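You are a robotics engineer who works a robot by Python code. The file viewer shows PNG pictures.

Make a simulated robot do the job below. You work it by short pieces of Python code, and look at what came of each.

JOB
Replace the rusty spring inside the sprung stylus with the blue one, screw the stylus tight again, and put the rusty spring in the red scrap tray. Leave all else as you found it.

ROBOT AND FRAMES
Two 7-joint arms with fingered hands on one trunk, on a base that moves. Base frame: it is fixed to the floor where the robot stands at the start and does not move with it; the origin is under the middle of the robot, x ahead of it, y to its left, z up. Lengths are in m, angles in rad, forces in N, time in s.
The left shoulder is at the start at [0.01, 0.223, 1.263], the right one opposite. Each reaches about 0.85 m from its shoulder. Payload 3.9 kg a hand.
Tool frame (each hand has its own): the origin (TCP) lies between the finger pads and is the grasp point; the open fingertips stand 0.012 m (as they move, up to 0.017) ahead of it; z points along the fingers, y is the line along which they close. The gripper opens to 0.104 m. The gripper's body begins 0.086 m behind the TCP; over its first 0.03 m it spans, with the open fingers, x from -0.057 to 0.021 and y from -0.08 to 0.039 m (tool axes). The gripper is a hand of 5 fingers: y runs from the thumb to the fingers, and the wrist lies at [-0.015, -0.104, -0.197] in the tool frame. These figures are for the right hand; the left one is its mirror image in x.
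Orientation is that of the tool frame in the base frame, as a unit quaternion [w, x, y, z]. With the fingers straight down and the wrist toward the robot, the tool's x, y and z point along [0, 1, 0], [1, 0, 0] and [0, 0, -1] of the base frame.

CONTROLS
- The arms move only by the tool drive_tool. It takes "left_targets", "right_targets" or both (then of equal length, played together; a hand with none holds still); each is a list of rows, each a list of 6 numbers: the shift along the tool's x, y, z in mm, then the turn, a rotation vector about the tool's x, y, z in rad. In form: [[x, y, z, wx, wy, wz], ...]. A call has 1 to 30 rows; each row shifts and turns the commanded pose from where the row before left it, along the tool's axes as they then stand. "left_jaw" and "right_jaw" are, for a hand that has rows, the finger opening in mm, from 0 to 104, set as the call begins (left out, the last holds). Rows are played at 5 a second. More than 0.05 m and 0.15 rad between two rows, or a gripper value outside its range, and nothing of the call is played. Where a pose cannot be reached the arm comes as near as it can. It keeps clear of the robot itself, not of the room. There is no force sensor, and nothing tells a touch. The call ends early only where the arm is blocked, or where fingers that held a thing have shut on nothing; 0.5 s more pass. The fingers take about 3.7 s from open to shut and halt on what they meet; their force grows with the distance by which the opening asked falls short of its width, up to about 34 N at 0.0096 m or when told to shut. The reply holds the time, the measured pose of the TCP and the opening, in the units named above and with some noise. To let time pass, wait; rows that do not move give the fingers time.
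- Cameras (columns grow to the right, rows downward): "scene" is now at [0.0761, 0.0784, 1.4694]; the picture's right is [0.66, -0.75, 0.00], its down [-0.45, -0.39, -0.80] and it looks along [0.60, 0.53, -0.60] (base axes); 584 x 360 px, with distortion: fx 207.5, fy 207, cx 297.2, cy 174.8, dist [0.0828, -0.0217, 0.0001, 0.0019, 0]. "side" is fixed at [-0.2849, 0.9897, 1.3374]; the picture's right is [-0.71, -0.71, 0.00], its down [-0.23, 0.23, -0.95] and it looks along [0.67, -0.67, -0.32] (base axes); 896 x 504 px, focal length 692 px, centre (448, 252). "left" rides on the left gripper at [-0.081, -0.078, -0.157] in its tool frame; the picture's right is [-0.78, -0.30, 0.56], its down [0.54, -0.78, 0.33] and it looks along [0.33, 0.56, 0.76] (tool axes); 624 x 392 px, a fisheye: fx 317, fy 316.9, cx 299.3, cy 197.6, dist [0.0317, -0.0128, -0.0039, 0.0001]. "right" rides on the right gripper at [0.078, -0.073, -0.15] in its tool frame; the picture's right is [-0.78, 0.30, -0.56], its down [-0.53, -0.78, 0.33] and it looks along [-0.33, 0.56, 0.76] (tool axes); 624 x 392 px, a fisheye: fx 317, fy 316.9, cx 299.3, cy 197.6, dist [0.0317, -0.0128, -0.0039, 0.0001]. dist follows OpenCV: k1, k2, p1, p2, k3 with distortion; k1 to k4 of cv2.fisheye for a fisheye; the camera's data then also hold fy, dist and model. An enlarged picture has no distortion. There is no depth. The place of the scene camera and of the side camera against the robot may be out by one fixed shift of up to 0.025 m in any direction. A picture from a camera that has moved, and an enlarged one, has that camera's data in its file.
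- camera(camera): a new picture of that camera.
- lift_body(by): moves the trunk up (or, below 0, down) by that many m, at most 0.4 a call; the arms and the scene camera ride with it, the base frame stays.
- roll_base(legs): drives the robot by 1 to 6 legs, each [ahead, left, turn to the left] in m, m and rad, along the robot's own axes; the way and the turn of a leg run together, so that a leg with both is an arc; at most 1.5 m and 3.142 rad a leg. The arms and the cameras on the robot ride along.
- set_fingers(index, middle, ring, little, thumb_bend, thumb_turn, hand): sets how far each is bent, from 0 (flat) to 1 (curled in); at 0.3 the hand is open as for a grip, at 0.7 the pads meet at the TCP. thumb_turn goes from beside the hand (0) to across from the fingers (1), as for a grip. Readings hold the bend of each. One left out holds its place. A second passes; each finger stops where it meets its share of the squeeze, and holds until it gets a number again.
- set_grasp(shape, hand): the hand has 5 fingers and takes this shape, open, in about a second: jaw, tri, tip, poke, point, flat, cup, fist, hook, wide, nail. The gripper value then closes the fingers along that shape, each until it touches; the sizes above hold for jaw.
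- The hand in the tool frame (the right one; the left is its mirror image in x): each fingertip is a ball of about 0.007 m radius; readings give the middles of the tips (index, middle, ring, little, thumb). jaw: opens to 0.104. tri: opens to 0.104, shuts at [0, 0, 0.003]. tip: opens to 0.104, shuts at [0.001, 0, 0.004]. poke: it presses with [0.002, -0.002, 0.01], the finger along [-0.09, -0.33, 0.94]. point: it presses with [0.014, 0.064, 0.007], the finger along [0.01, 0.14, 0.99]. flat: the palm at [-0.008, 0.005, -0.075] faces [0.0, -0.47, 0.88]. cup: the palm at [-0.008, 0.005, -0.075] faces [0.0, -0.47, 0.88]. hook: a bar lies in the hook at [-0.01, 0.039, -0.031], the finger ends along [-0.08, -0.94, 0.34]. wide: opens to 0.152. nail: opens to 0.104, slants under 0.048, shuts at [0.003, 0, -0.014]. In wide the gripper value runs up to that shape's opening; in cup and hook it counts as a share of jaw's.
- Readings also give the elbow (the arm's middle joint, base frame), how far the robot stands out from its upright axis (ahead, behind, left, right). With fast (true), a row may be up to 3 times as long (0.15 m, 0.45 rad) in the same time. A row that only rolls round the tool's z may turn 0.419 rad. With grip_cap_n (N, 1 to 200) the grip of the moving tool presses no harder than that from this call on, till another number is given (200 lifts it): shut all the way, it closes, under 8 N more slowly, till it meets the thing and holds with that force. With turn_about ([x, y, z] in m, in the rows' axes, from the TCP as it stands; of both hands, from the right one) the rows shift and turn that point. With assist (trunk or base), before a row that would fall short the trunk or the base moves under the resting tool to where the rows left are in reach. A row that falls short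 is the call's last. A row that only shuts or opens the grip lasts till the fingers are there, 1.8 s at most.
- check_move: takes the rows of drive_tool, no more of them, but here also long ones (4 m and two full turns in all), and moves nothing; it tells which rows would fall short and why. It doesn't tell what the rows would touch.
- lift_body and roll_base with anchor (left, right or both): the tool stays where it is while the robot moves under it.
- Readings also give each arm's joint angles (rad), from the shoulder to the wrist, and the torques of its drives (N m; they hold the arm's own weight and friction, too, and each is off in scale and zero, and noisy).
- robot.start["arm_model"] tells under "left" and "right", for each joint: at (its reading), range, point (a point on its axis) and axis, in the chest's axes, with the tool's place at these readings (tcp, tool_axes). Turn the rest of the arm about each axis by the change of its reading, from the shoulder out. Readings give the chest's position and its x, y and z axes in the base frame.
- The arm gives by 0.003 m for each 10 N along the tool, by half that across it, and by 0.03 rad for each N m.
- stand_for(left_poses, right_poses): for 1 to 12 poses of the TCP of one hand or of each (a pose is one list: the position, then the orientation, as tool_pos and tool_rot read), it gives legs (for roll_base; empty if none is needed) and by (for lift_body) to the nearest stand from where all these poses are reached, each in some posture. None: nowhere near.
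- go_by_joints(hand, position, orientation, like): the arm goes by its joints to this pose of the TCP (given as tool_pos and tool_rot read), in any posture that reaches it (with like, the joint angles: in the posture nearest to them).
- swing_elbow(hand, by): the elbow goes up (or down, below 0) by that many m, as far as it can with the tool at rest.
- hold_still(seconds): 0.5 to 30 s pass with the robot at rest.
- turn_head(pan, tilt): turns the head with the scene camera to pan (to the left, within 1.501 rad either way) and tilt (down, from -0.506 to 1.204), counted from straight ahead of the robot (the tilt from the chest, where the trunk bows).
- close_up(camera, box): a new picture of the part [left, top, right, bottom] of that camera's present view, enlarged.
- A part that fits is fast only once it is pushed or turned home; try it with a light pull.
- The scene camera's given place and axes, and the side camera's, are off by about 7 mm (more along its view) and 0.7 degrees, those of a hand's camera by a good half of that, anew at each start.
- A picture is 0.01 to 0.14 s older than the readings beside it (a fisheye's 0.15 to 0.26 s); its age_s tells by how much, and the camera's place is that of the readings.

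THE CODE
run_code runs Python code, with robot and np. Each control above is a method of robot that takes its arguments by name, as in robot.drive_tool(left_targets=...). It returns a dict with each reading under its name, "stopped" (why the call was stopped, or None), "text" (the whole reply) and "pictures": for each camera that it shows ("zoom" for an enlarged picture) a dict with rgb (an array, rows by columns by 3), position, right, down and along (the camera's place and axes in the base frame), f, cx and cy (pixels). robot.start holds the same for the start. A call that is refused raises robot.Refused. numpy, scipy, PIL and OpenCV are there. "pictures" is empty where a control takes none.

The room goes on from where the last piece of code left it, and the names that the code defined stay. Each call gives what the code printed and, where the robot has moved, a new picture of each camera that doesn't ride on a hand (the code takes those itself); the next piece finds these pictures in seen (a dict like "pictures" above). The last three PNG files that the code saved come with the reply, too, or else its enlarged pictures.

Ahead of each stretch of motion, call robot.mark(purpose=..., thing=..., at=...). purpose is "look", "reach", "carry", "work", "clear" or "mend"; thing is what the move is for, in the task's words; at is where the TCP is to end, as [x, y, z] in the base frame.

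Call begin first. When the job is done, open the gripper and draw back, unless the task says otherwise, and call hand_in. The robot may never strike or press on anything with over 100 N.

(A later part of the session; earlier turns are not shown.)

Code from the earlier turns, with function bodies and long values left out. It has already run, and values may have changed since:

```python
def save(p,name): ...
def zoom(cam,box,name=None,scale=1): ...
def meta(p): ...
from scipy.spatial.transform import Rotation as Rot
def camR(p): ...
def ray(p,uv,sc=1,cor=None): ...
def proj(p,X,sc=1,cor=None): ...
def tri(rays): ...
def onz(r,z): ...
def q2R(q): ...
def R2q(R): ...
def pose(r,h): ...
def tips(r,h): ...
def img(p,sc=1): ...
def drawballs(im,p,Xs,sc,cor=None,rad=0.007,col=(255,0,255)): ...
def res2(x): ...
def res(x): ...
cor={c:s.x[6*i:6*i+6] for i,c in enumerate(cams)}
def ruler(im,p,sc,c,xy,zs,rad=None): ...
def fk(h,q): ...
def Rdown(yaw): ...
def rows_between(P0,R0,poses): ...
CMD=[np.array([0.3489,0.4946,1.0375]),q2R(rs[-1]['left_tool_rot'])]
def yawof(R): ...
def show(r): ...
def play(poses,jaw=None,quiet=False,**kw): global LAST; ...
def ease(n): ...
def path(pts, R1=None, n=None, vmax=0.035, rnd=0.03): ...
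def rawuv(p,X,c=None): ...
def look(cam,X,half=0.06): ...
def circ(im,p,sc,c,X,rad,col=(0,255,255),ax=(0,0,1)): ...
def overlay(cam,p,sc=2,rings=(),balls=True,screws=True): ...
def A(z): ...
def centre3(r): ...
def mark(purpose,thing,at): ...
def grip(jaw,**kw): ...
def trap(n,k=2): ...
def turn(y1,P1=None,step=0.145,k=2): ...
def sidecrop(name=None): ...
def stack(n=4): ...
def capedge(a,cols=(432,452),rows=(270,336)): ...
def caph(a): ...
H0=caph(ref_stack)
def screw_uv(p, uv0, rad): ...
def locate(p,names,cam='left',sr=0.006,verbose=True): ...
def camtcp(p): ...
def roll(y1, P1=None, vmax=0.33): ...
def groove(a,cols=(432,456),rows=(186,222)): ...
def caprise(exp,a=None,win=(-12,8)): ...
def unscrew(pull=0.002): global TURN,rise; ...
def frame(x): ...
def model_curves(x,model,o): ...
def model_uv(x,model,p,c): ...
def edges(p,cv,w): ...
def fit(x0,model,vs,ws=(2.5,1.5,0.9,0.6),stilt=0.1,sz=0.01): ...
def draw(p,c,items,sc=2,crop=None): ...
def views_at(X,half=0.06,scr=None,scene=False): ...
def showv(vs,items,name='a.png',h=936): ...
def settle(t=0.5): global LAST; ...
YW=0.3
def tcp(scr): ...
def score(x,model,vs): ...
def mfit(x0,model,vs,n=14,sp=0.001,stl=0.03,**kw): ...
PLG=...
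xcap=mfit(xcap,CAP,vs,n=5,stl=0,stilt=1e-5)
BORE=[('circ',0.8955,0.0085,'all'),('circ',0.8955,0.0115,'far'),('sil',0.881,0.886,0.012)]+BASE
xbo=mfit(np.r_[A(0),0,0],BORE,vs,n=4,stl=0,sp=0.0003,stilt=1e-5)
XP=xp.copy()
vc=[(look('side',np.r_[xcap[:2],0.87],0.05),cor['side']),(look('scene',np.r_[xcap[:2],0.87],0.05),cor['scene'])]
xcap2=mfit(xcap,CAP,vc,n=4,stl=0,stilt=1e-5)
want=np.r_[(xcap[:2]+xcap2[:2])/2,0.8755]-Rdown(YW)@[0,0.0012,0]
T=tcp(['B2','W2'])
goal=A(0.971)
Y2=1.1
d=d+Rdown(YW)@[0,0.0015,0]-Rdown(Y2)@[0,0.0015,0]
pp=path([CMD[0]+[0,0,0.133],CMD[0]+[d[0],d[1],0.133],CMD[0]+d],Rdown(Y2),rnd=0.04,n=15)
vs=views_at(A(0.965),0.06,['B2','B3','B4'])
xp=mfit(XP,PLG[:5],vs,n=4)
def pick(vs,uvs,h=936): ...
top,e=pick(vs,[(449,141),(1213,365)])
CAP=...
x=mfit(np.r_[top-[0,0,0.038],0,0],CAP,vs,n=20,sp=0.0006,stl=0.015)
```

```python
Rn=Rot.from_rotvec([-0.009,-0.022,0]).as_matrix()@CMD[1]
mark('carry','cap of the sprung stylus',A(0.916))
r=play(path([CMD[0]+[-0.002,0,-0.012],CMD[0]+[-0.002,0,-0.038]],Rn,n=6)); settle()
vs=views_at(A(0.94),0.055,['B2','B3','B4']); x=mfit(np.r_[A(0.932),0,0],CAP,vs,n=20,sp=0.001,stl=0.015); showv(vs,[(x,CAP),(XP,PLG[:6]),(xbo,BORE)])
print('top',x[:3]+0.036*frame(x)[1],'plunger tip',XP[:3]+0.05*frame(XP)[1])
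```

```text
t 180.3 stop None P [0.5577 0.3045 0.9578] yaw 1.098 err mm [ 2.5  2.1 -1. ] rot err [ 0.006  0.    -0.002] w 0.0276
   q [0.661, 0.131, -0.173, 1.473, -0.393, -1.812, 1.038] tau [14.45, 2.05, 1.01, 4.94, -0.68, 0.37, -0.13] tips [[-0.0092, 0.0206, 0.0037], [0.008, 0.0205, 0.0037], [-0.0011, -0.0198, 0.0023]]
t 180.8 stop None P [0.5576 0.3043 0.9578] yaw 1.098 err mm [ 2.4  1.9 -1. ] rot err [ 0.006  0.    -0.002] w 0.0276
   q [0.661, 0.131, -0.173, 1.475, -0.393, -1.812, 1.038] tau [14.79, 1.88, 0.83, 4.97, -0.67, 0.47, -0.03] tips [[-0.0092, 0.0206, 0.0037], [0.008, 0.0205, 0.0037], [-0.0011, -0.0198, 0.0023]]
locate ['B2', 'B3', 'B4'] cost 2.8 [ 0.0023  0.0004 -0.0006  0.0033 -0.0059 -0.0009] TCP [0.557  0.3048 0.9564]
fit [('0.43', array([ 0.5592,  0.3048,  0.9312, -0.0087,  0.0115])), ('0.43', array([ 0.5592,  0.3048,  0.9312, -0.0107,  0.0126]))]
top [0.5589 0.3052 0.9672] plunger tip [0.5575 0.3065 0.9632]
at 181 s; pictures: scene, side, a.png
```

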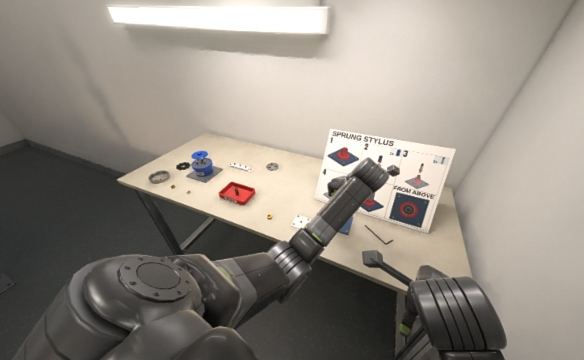

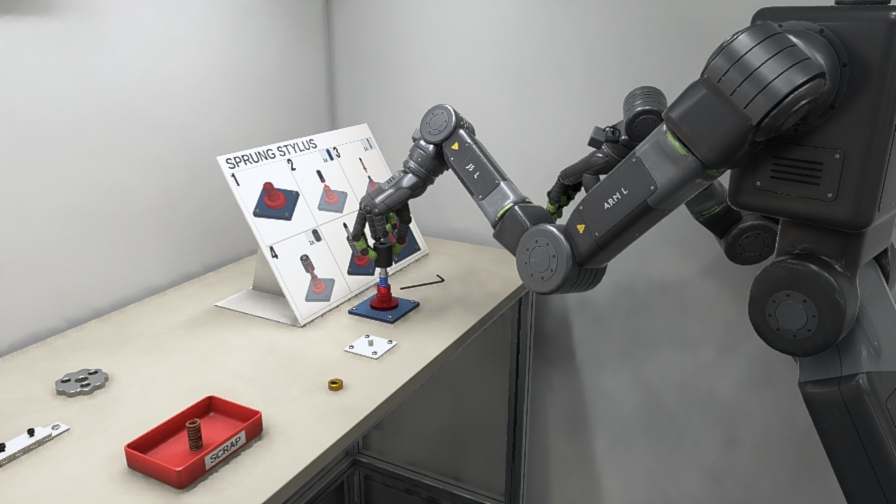

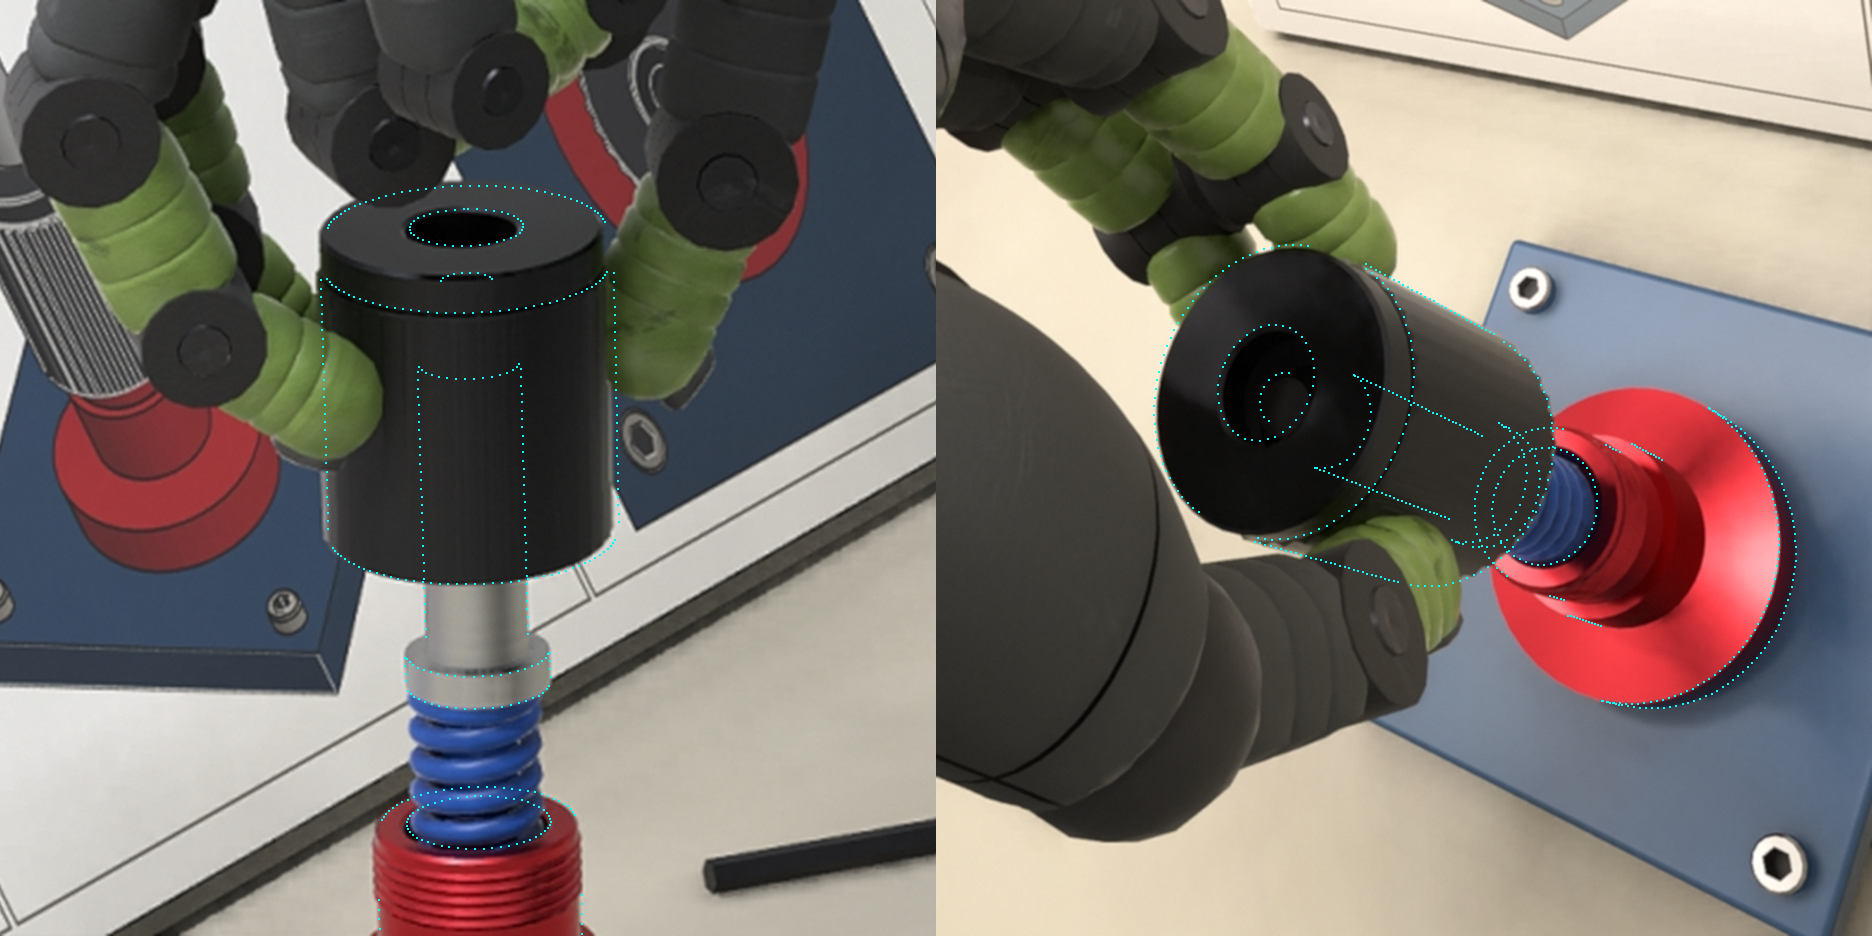

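```python
mark('carry','cap of the sprung stylus',A(0.916))
c0=CMD[0].copy(); Rn=CMD[1]
r=play([(c0+v,Rn) for v in np.array([[-.0008,.0005,-.001],[-.0013,.0008,-.003],[-.0013,.0008,-.006],[-.0013,.0008,-.010],[-.0013,.0008,-.014]])])
vs=views_at(A(0.93),0.05,['B2','B3','B4']); x=mfit(np.r_[A(0.9175),0,0],CAP[:4],vs,n=12,sp=0.001,stl=0.015); showv(vs,[(x,CAP),(XP,PLG[:6]),(xbo,BORE)],'b.png',700)
e=xbo[:2]-x[:2]; print(e)
if x[2]<0.9195 and np.linalg.norm(e)<0.0015:
    r=play(path([CMD[0]+[e[0]*.7,e[1]*.7,0.8985-x[2]]],n=5)); settle()
    vs=views_at(A(0.915),0.05,['B2','B3','B4']); x=mfit(np.r_[A(0.8985),0,0],CAP[:4],vs,n=16,sp=0.001,stl=0.015); showv(vs,[(x,CAP),(XP,PLG[4:6]),(xbo,BORE)]); print(xbo[:2]-x[:2])
```

```text
t 182.2 stop None P [0.5564 0.305  0.9429] yaw 1.098 err mm [ 2.5  1.8 -1.9] rot err [ 0.006  0.    -0.002] w 0.0276
   q [0.635, 0.131, -0.169, 1.47, -0.394, -1.785, 1.051] tau [14.35, 2.08, 0.92, 5.26, -0.74, 0.48, -0.04] tips [[-0.0092, 0.0206, 0.0037], [0.008, 0.0205, 0.0037], [-0.0011, -0.0198, 0.0023]]
locate ['B2', 'B3', 'B4'] cost 3.4 [ 0.0003 -0.0004 -0.0012  0.0038 -0.0079 -0.0009] TCP [0.5548 0.3058 0.9448]
fit [('0.57', array([ 0.557 ,  0.3063,  0.9184, -0.0225,  0.0201])), ('0.57', array([ 0.557 ,  0.3063,  0.9184, -0.0227,  0.0202]))]
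[ 0.0009 -0.0002]
t 183.5 stop None P [0.5562 0.304  0.9243] yaw 1.098 err mm [ 1.7  0.9 -0.7] rot err [ 0.001 -0.001 -0.002] w 0.0278
   q [0.609, 0.127, -0.169, 1.442, -0.398, -1.738, 1.075] tau [14.04, 1.93, 0.66, 5.19, -0.73, 0.5, -0.05] tips [[-0.008, 0.0207, 0.0039], [0.01, 0.0194, 0.0033], [0.0005, -0.0206, 0.0019]]
t 184.0 stop None P [0.5561 0.304  0.9241] yaw 1.096 err mm [ 1.6  0.9 -0.9] rot err [ 0.002  0.003 -0.004] w 0.0282
   q [0.609, 0.127, -0.169, 1.442, -0.398, -1.738, 1.075] tau [14.39, 2.44, 0.87, 5.15, -0.68, 0.4, -0.08] tips [[-0.0079, 0.021, 0.0037], [0.01, 0.0194, 0.0033], [0.0005, -0.0206, 0.0019]]
locate ['B2', 'B3', 'B4'] cost 2.6 [ 0.0013  0.0001 -0.0001  0.0031 -0.007  -0.0014] TCP [0.5548 0.3054 0.9229]
fit [('0.45', array([ 0.5569,  0.306 ,  0.898 , -0.0258,  0.0084])), ('0.45', array([ 0.5569,  0.306 ,  0.898 , -0.0251,  0.0084]))]
[0.0009 0.0001]
at 184 s; pictures: scene, side, b.png, a.png
```

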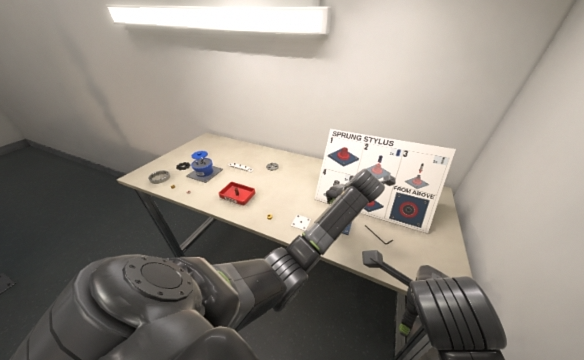

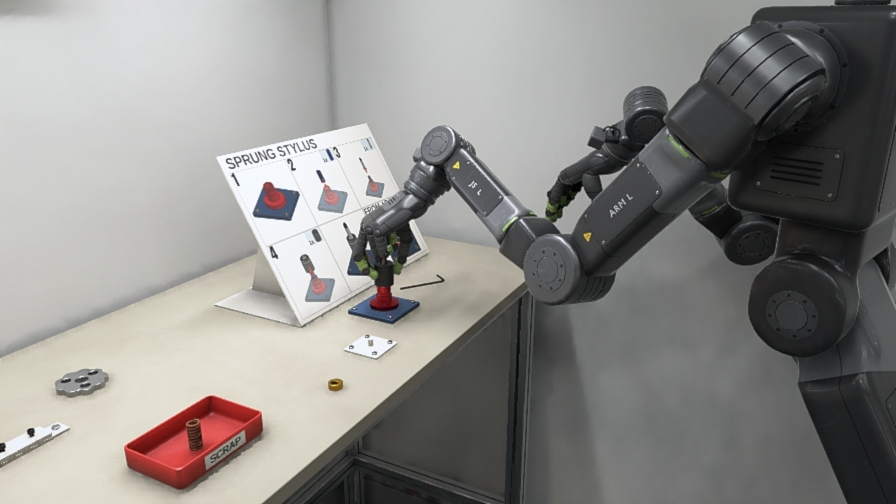

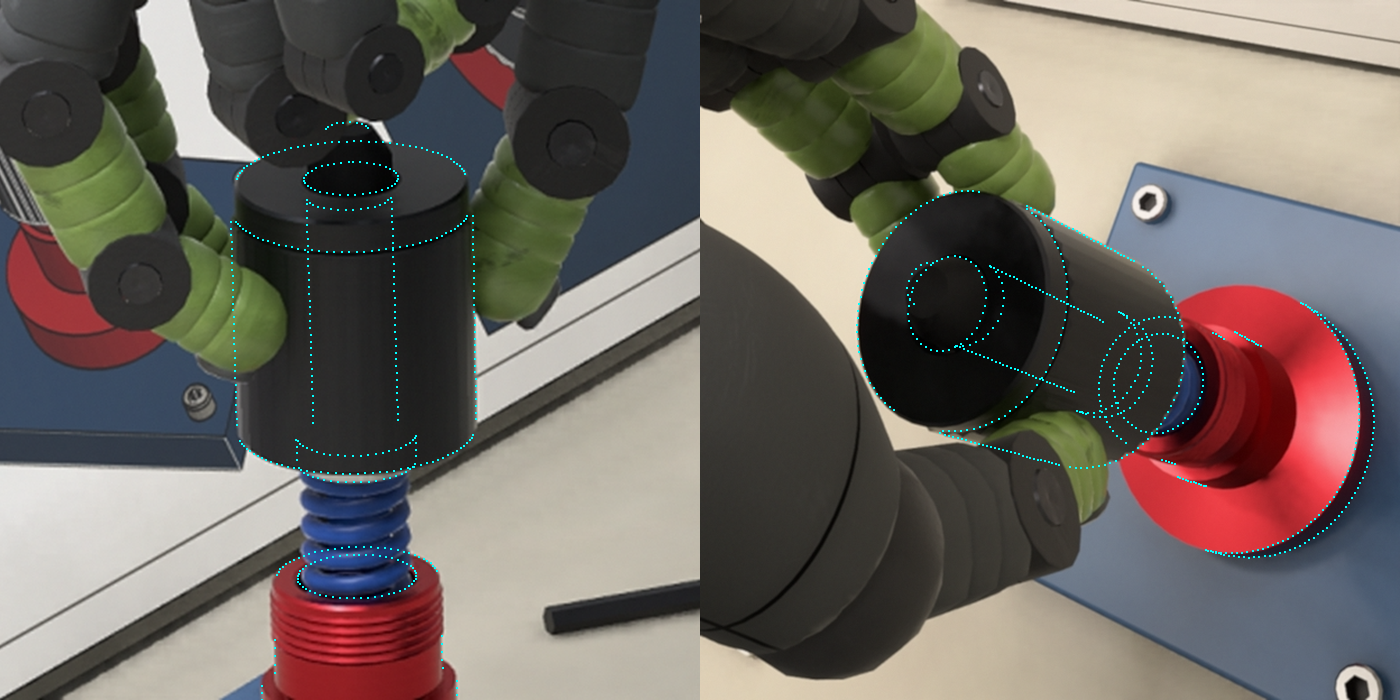

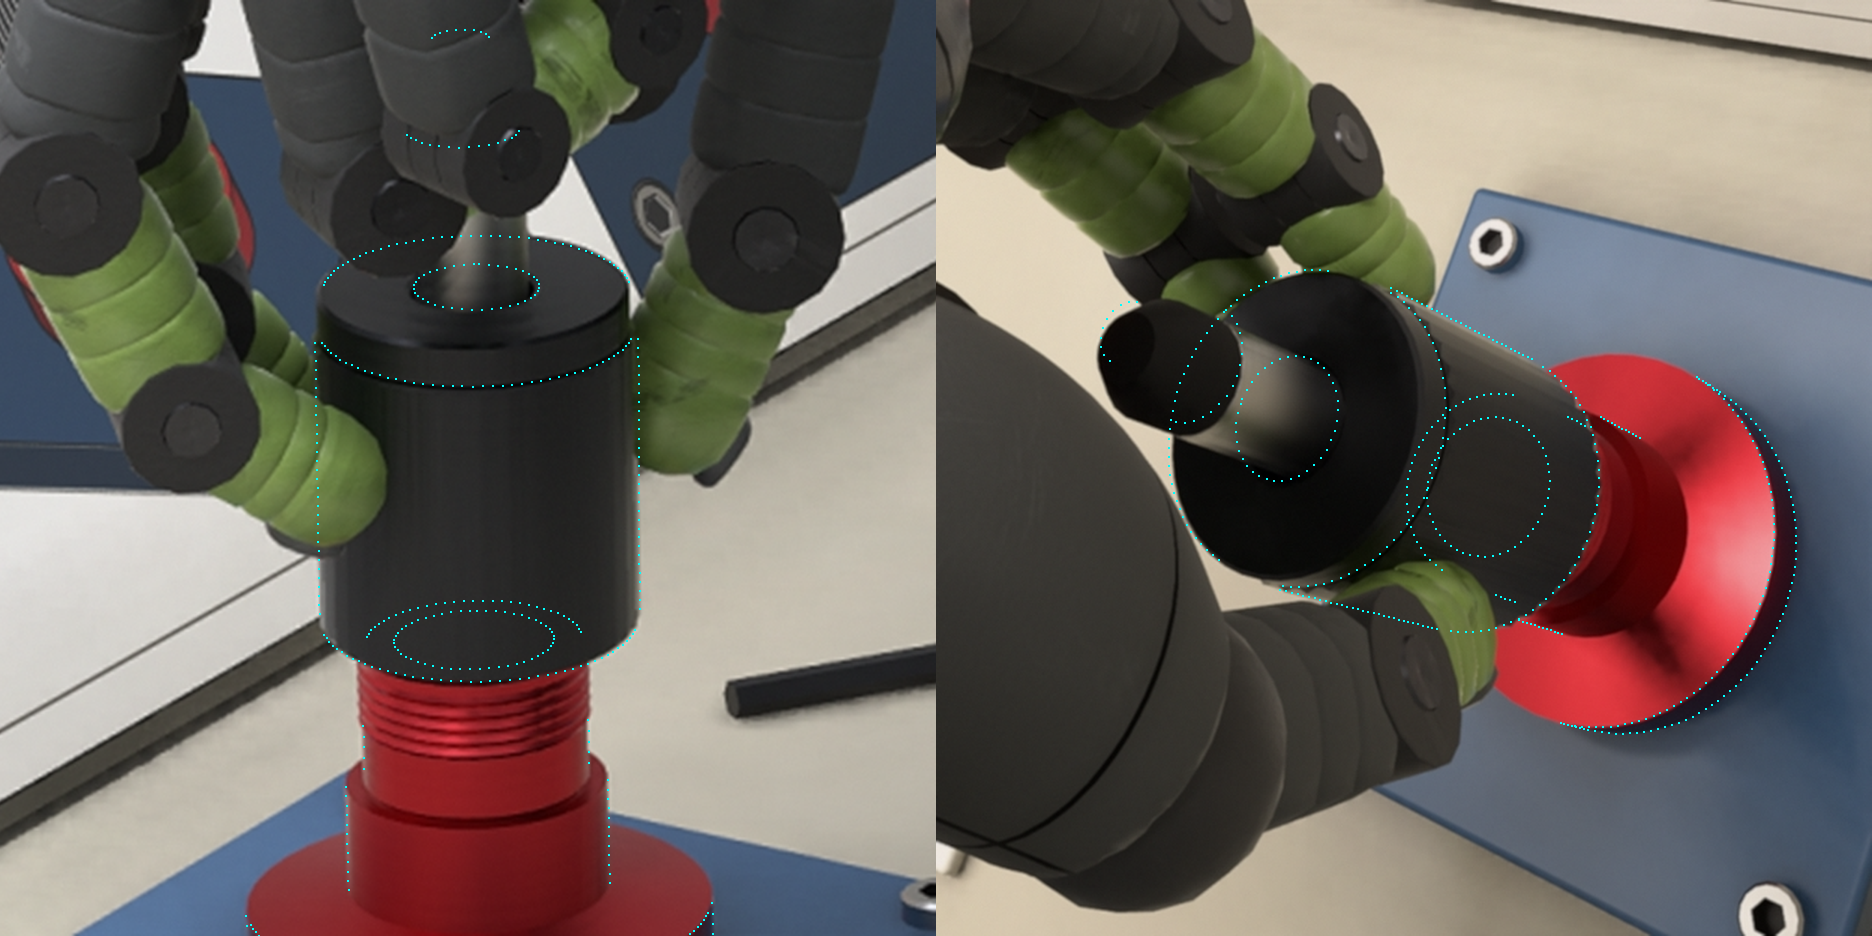

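```python
c0=CMD[0].copy(); Rv=Rdown(Y2); Rm=CMD[1]@Rot.from_rotvec(Rot.from_matrix(CMD[1].T@Rv).as_rotvec()*.6).as_matrix()
mark('carry','cap of the sprung stylus',A(0.916))
r=play([(c0+[.0008,0,-.0007],Rm)]+[(c0+[.0012,0,-dz],Rv) for dz in (.0018,.0035,.0055,.0075)])
vs=views_at(A(0.915),0.05,['B2','B3','B4']); x=mfit(np.r_[A(0.8925),0,0],CAP[:4],vs,n=16,sp=0.001,stl=0.015); showv(vs,[(x,CAP),(XP,PLG[4:6]),(xbo,BORE)]); print(xbo[:2]-x[:2])
print(caprise(7,win=(-16,8))); p=sidecrop('b.png')
```

```text
t 185.3 stop None P [0.5584 0.3047 0.9168] yaw 1.096 err mm [ 2.7  1.6 -0.7] rot err [ 0.001 -0.004 -0.004] w 0.0283
   q [0.618, 0.124, -0.175, 1.405, -0.401, -1.73, 1.077] tau [14.1, 2.68, 1.05, 4.39, -0.56, 0.46, -0.06] tips [[-0.0079, 0.021, 0.0037], [0.01, 0.0194, 0.0033], [0.0005, -0.0206, 0.0019]]
locate ['B2', 'B3', 'B4'] cost 2.7 [-0.0003 -0.0006  0.      0.0038 -0.0079 -0.0012] TCP [0.5565 0.306  0.9171]
fit [('0.54', array([ 0.558 ,  0.3063,  0.8918, -0.0145,  0.0157])), ('0.53', array([ 0.558 ,  0.3063,  0.8918, -0.0155,  0.0158]))]
[-0.0001 -0.0002]
6.043995831543587
at 185 s; pictures: scene, side, a.png, b.png
```

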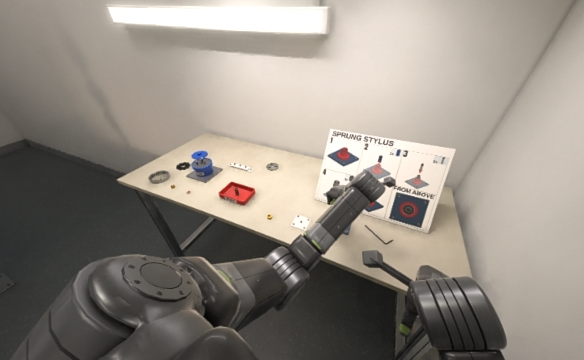

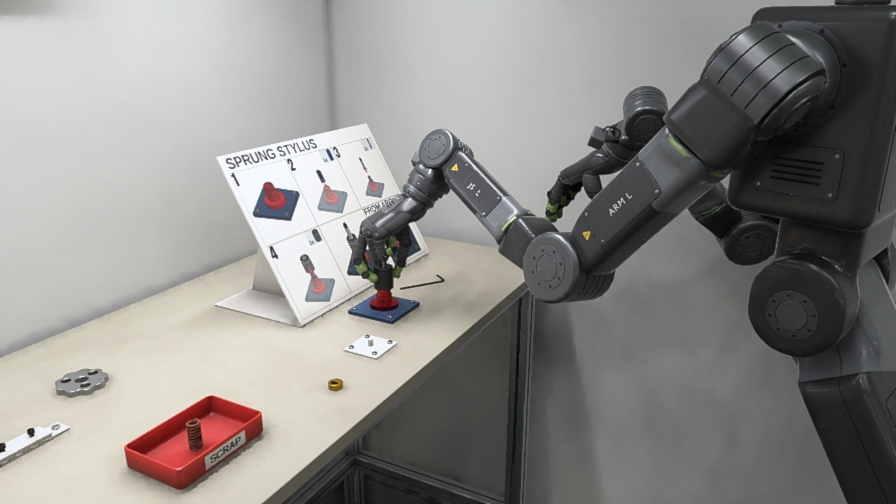

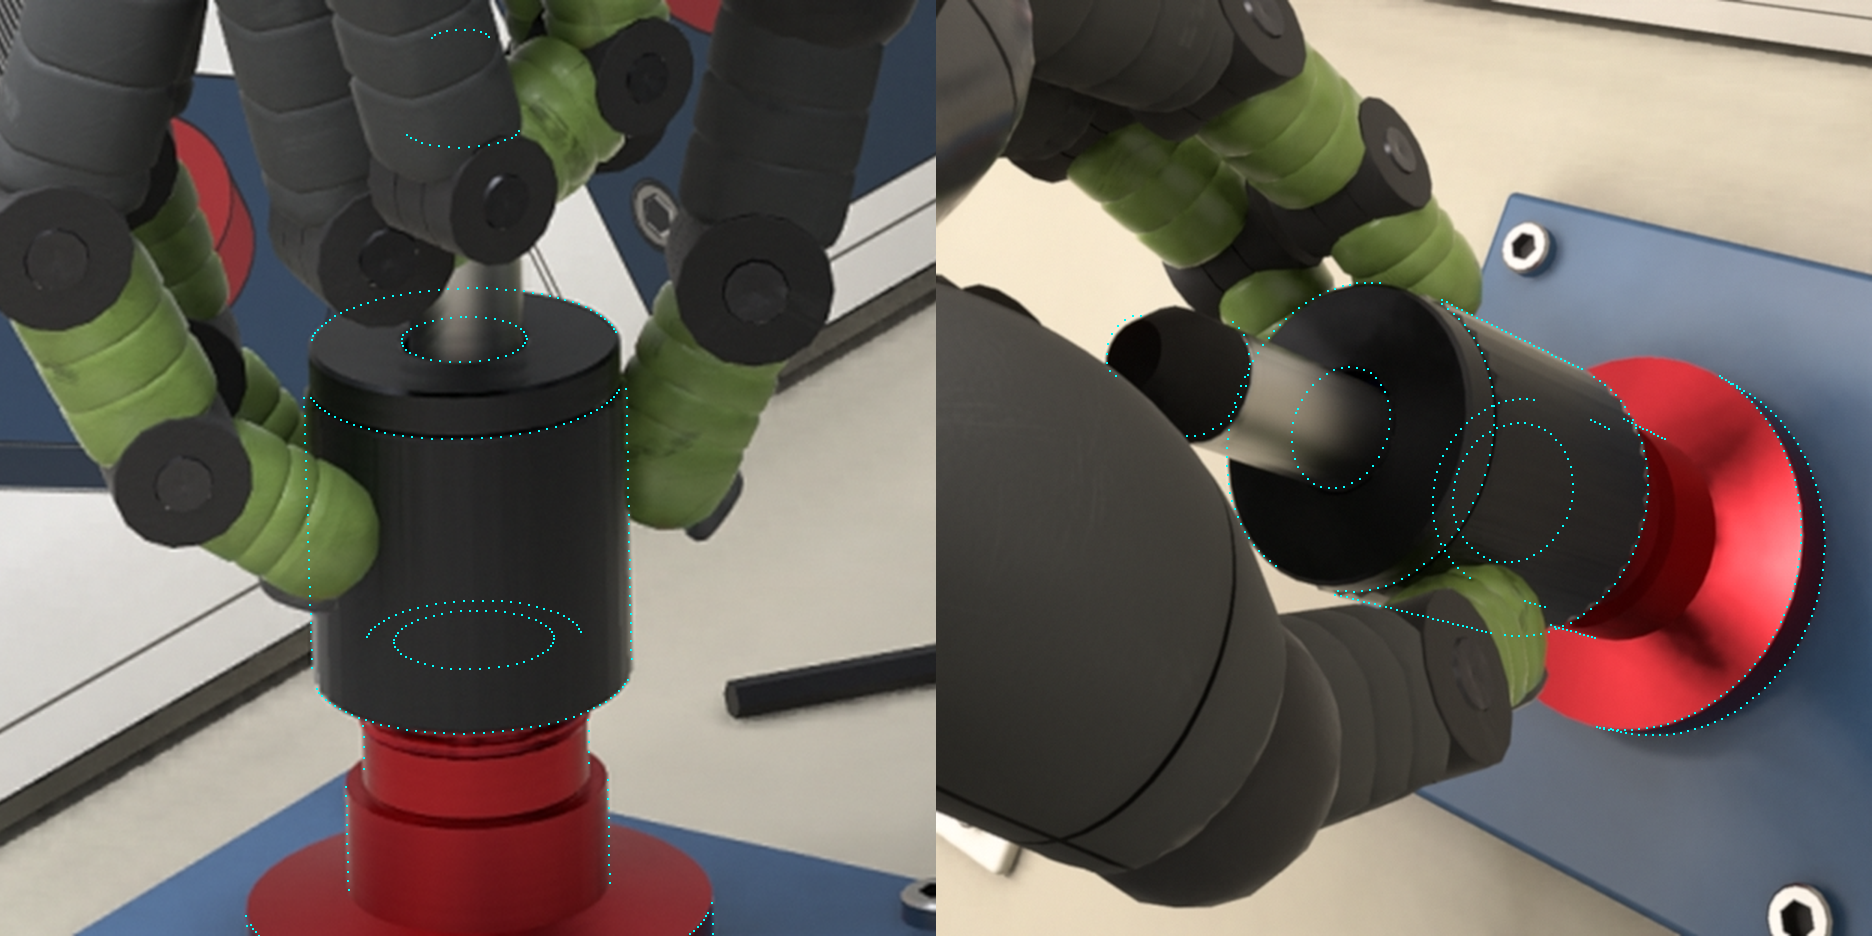

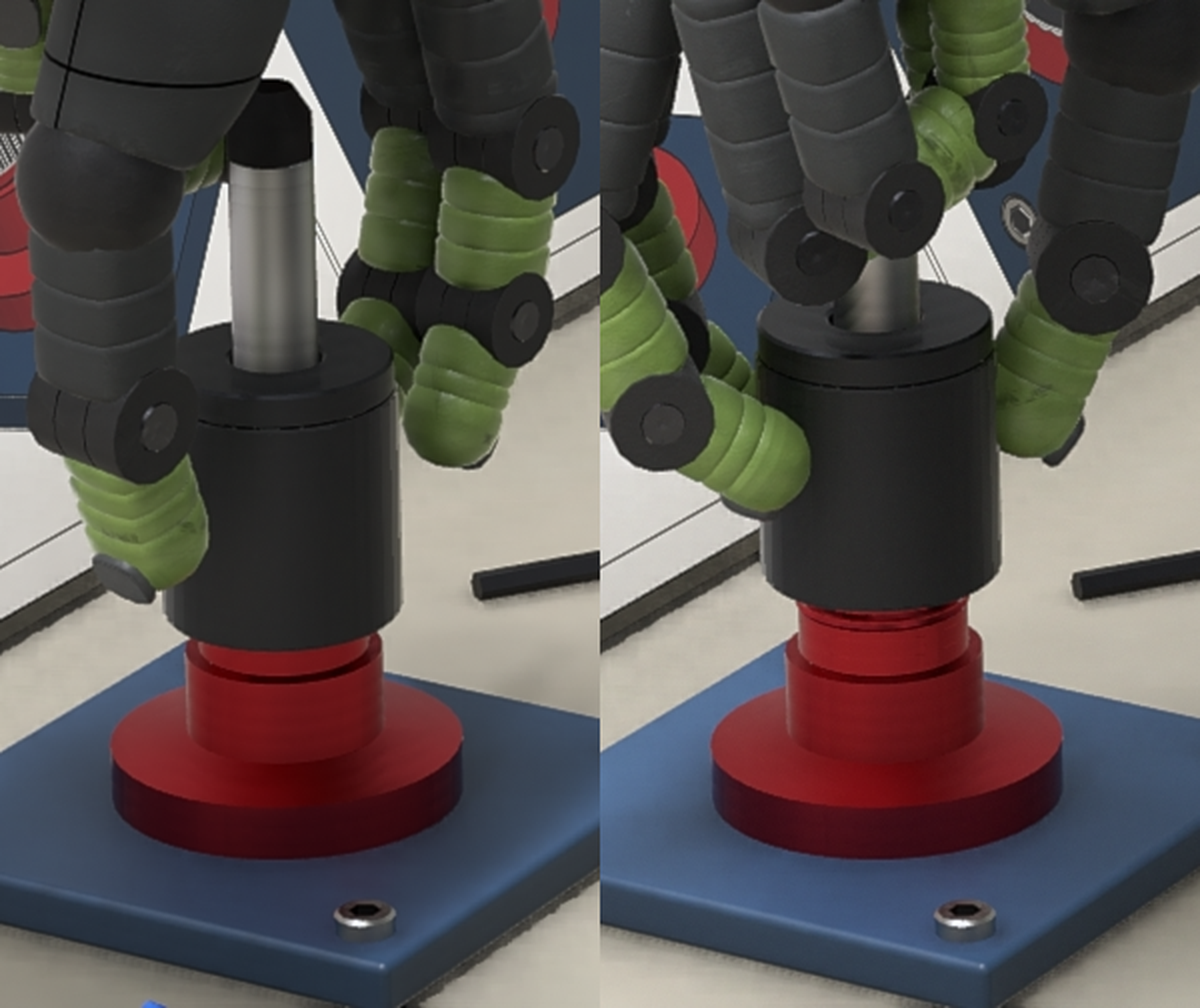

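```python
OC=np.array([-0.0005,0.001,0])
def turn_c(y1,dP,step=0.145,k=2,oc=OC):
    y0=yawof(CMD[1]); C0=CMD[0]+CMD[1]@oc; n=int(np.ceil(abs(y1-y0)/step))+k
    return [(C0+np.array(dP)*s-Rdown(y0+(y1-y0)*s)@oc,Rdown(y0+(y1-y0)*s)) for s in trap(n,k)]
pp=turn_c(-1.4,[0,0,-0.0012]); pp=[(P-[0,0,0.0006],R) for P,R in pp]
mark('work','cap of the sprung stylus (screw on)',A(0.916))
r=play(pp); h=caprise(5.6); print('rise',h); p=sidecrop('b.png'); DOWN=2.5
```

```text
t 189.7 stop None P [0.5587 0.3064 0.9161] yaw -1.399 err mm [1.8 1.6 0.4] rot err [-0.002 -0.002  0.001] w 0.0284
   q [0.92, 0.494, -0.368, 0.82, 1.234, -1.602, -1.449] tau [13.93, 4.79, 2.39, 3.3, 0.58, -0.21, -0.14] tips [[-0.0079, 0.021, 0.0037], [0.01, 0.0194, 0.0033], [0.0012, -0.0199, 0.0024]]
rise 5.45008210940587
at 190 s; pictures: scene, side, b.png
```

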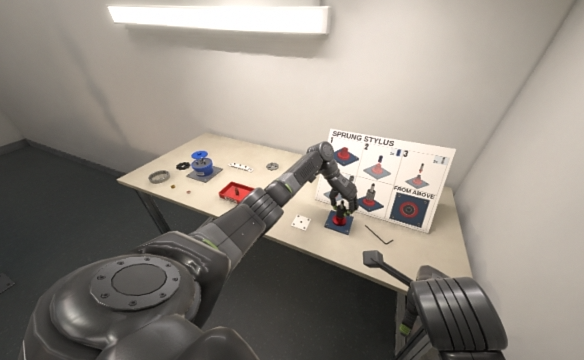

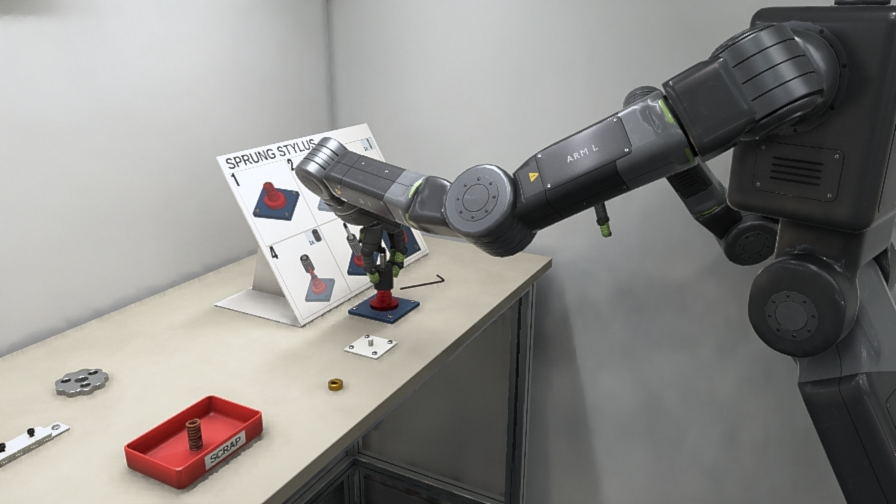

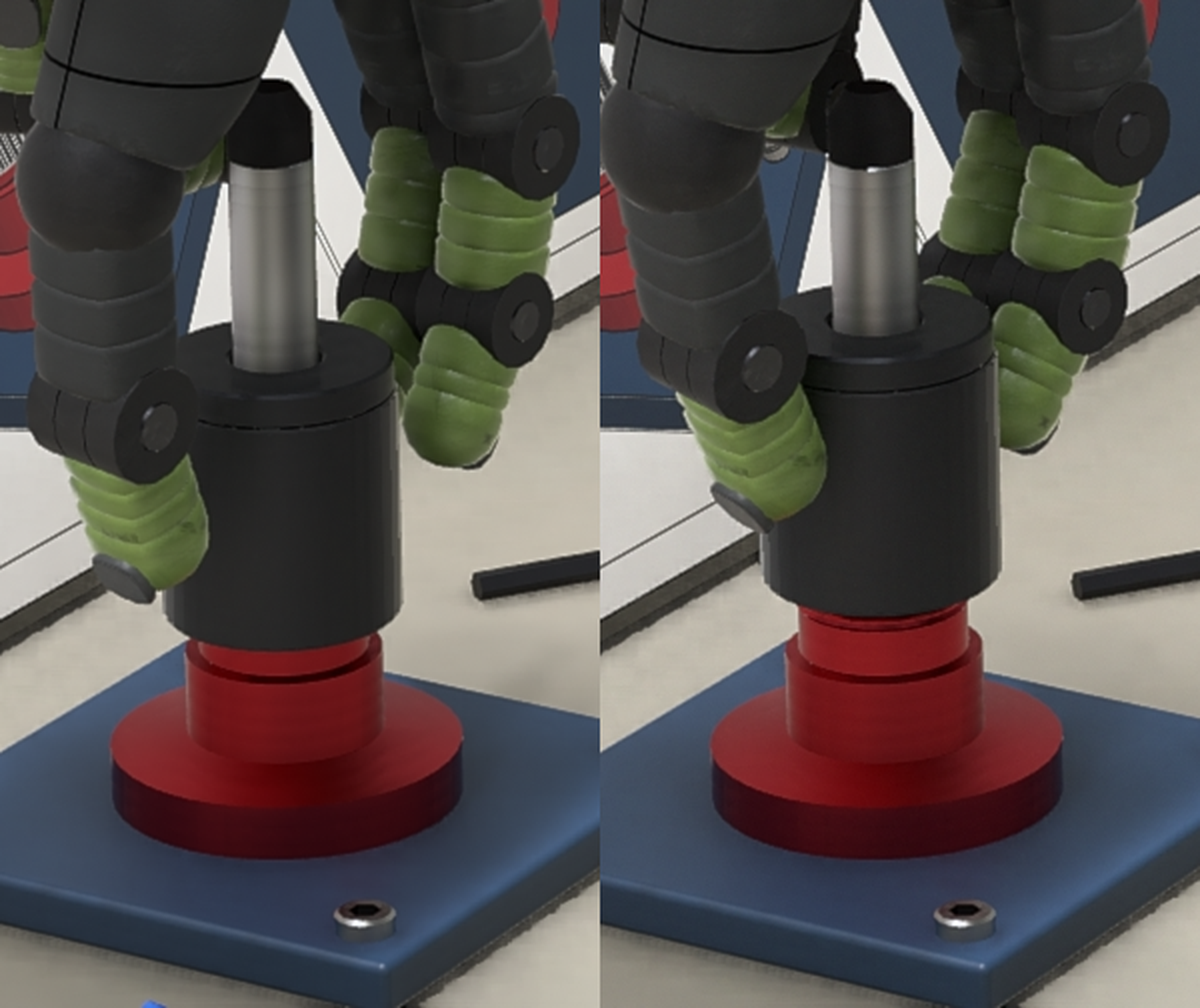

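```python
rise=h/1000
def screw(y0=1.7,y1=-1.4,jaw=23,step=0.145):
    global rise,DOWN
    C0=CMD[0]+CMD[1]@OC; Pn=C0-Rdown(y0)@OC
    mark('work','cap of the sprung stylus (fresh hold for the next turn)',A(0.9105+rise))
    r=play([(CMD[0],CMD[1])]+roll(y0,Pn),jaw=44,quiet=True)
    if r['stopped']: return False
    P,R=pose(r,'left'); e=A(0.9105+rise)-(P+[-0.0017,0.0006,-0.0008]+R@OC); print('centring error mm',np.round(e*1000,1),'rise let go %.2f'%caprise(rise*1000))
    e=np.clip(e*0.6,-0.0012,0.0012); adv=(y0-y1)/2/np.pi*0.0015
    mark('work','cap of the sprung stylus (screw on)',A(0.9105+rise-adv))
    r=play([(CMD[0],CMD[1])]+turn_c(y1,e+[0,0,-adv],step),jaw=jaw); DOWN+=y0-y1
    h=caprise(max(0,(rise-adv)*1000)); print('turns %.2f rise %.2f'%(DOWN/2/np.pi,h)); ok=abs(h-(rise-adv)*1000)<0.22 and not r['stopped']; rise=h/1000
    return ok
for i in range(3):
    if not screw(): break
p=sidecrop('b.png')
```

```text
centring error mm [0.4 1.1 2. ] rise let go 5.44
t 199.8 stop None P [0.5595 0.3064 0.9149] yaw -1.401 err mm [ 2.3  0.9 -1.2] rot err [-0.002 -0.002 -0.001] w 0.0257
   q [0.925, 0.499, -0.393, 0.808, 1.257, -1.587, -1.456] tau [16.4, 4.53, 2.95, 4.2, 0.95, -0.48, 0.05] tips [[-0.0089, 0.0209, 0.0045], [0.009, 0.0202, 0.0033], [-0.0016, -0.0209, 0.003]]
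turns 0.89 rise 4.75
centring error mm [0.3 0.6 1.7] rise let go 4.75
t 209.7 stop None P [0.5608 0.3079 0.9145] yaw -1.397 err mm [ 3.5  2.1 -1.9] rot err [-0.002  0.002  0.003] w 0.0263
   q [0.932, 0.501, -0.403, 0.799, 1.265, -1.585, -1.454] tau [16.58, 7.1, 3.6, 4.69, 0.33, 0.28, -0.12] tips [[-0.009, 0.021, 0.0038], [0.0085, 0.0201, 0.0043], [-0.0004, -0.02, 0.0026]]
turns 1.38 rise 3.96
centring error mm [-2.6 -0.5  0.3] rise let go 3.95
t 219.6 stop None P [0.559  0.3067 0.9152] yaw -1.393 err mm [ 2.9  1.2 -0.7] rot err [ 0.    -0.002  0.007] w 0.0268
   q [0.923, 0.517, -0.426, 0.827, 1.288, -1.573, -1.435] tau [15.48, 7.28, 2.95, 3.18, -0.04, -0.21, -0.21] tips [[-0.0092, 0.0197, 0.0043], [0.0096, 0.0207, 0.0033], [-0.0002, -0.0198, 0.0023]]
turns 1.88 rise 3.23
at 220 s; pictures: scene, side, b.png
```

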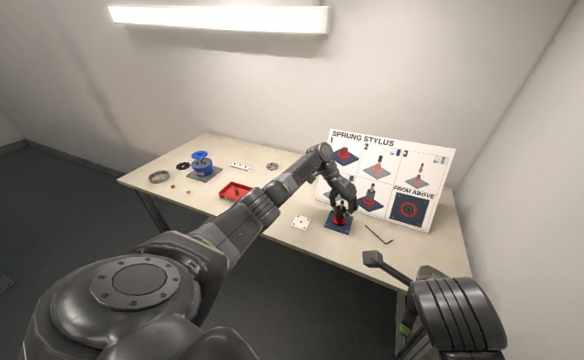

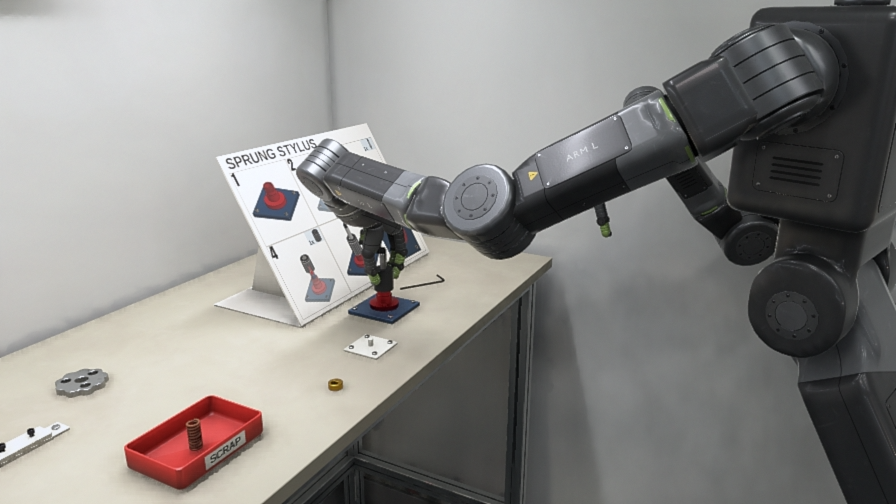

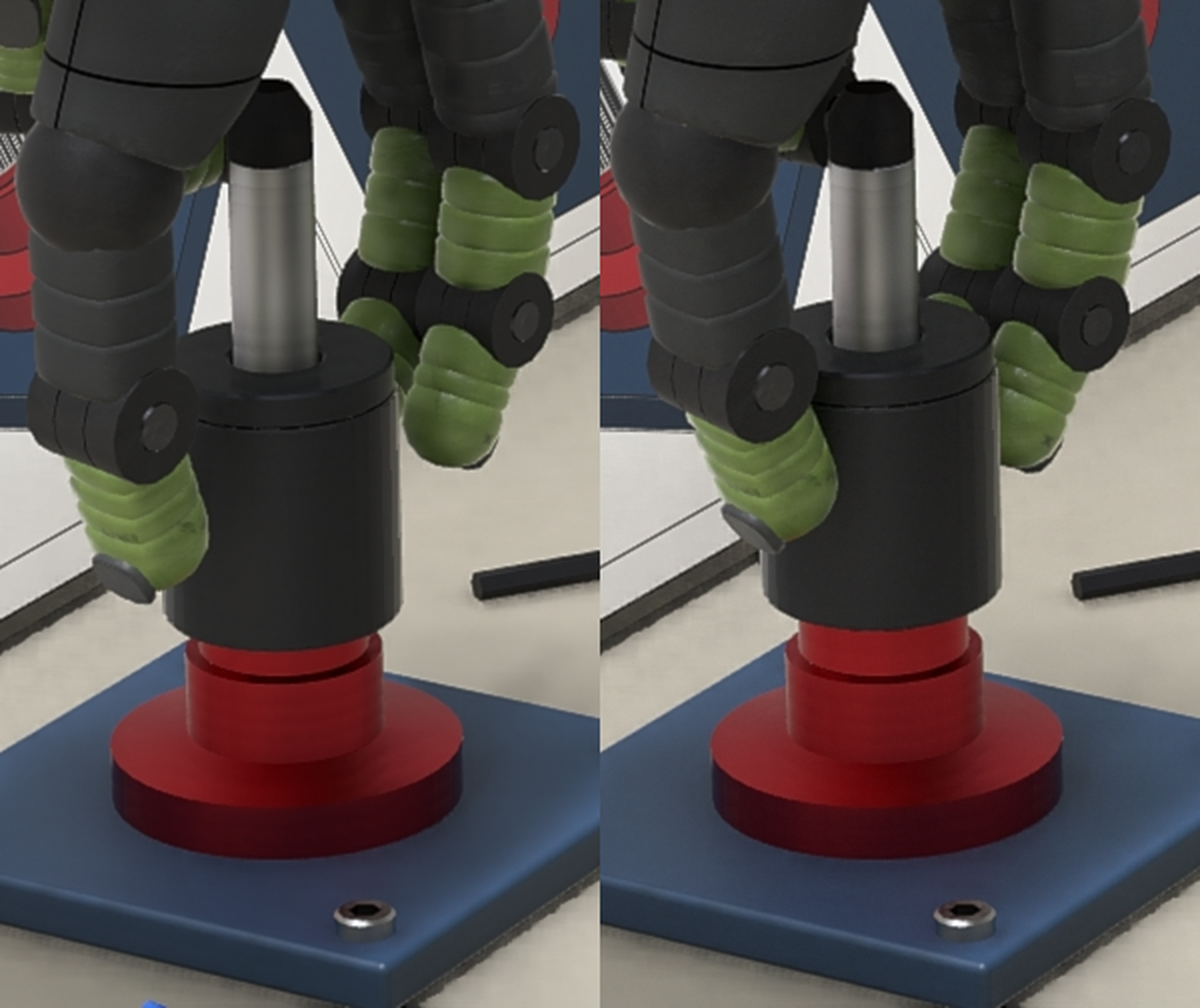

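```python
for i in range(4):
    if not screw(): break
p=sidecrop('b.png'); print(caph(stack())-H0)
```

```text
centring error mm [ 0.9  0.1 -0.6] rise let go 3.23
t 230.0 stop None P [0.5594 0.308  0.9144] yaw -1.391 err mm [ 2.8  2.4 -0.4] rot err [0.002 0.    0.009] w 0.0274
   q [0.93, 0.515, -0.433, 0.819, 1.288, -1.571, -1.433] tau [17.83, 6.21, 3.91, 4.51, 0.77, 0.14, -0.07] tips [[-0.0093, 0.0212, 0.0046], [0.0088, 0.021, 0.0031], [0.0008, -0.0213, 0.0028]]
turns 2.37 rise 2.42
centring error mm [-0.6 -0.2 -0.3] rise let go 2.42
t 240.4 stop None P [0.5591 0.3071 0.9136] yaw -1.391 err mm [ 2.8  1.7 -0.3] rot err [-0.002 -0.002  0.009] w 0.0272
   q [0.929, 0.524, -0.454, 0.822, 1.312, -1.557, -1.433] tau [17.7, 5.78, 3.68, 4.31, 0.62, 0.39, -0.24] tips [[-0.0089, 0.0197, 0.0036], [0.0089, 0.02, 0.0037], [0.0004, -0.0201, 0.0033]]
turns 2.86 rise 1.71
centring error mm [-0.2 -0.1 -2. ] rise let go 1.71
t 250.3 stop None P [0.5604 0.3083 0.9141] yaw -1.391 err mm [4.3 2.9 2.2] rot err [-0.004 -0.002  0.009] w 0.0268
   q [0.941, 0.525, -0.476, 0.805, 1.33, -1.55, -1.438] tau [15.61, 3.53, 2.79, 3.55, 0.78, 0.59, -0.23] tips [[-0.0093, 0.0202, 0.0039], [0.009, 0.0201, 0.0027], [-0.001, -0.0215, 0.0024]]
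turns 3.36 rise 0.89
centring error mm [ 0.6  2.1 -0.2] rise let go 0.87
t 260.4 stop None P [0.5604 0.3079 0.912 ] yaw -1.389 err mm [3.9 1.3 1. ] rot err [-0.006 -0.003  0.011] w 0.0275
   q [0.942, 0.532, -0.494, 0.803, 1.347, -1.541, -1.436] tau [17.85, 4.1, 4.02, 4.62, 1.01, 0.5, -0.17] tips [[-0.0095, 0.0208, 0.0041], [0.0091, 0.0202, 0.0032], [-0.0009, -0.0204, 0.0035]]
turns 3.85 rise 0.19
0.25777018459384404
at 260 s; pictures: scene, side, b.png
```

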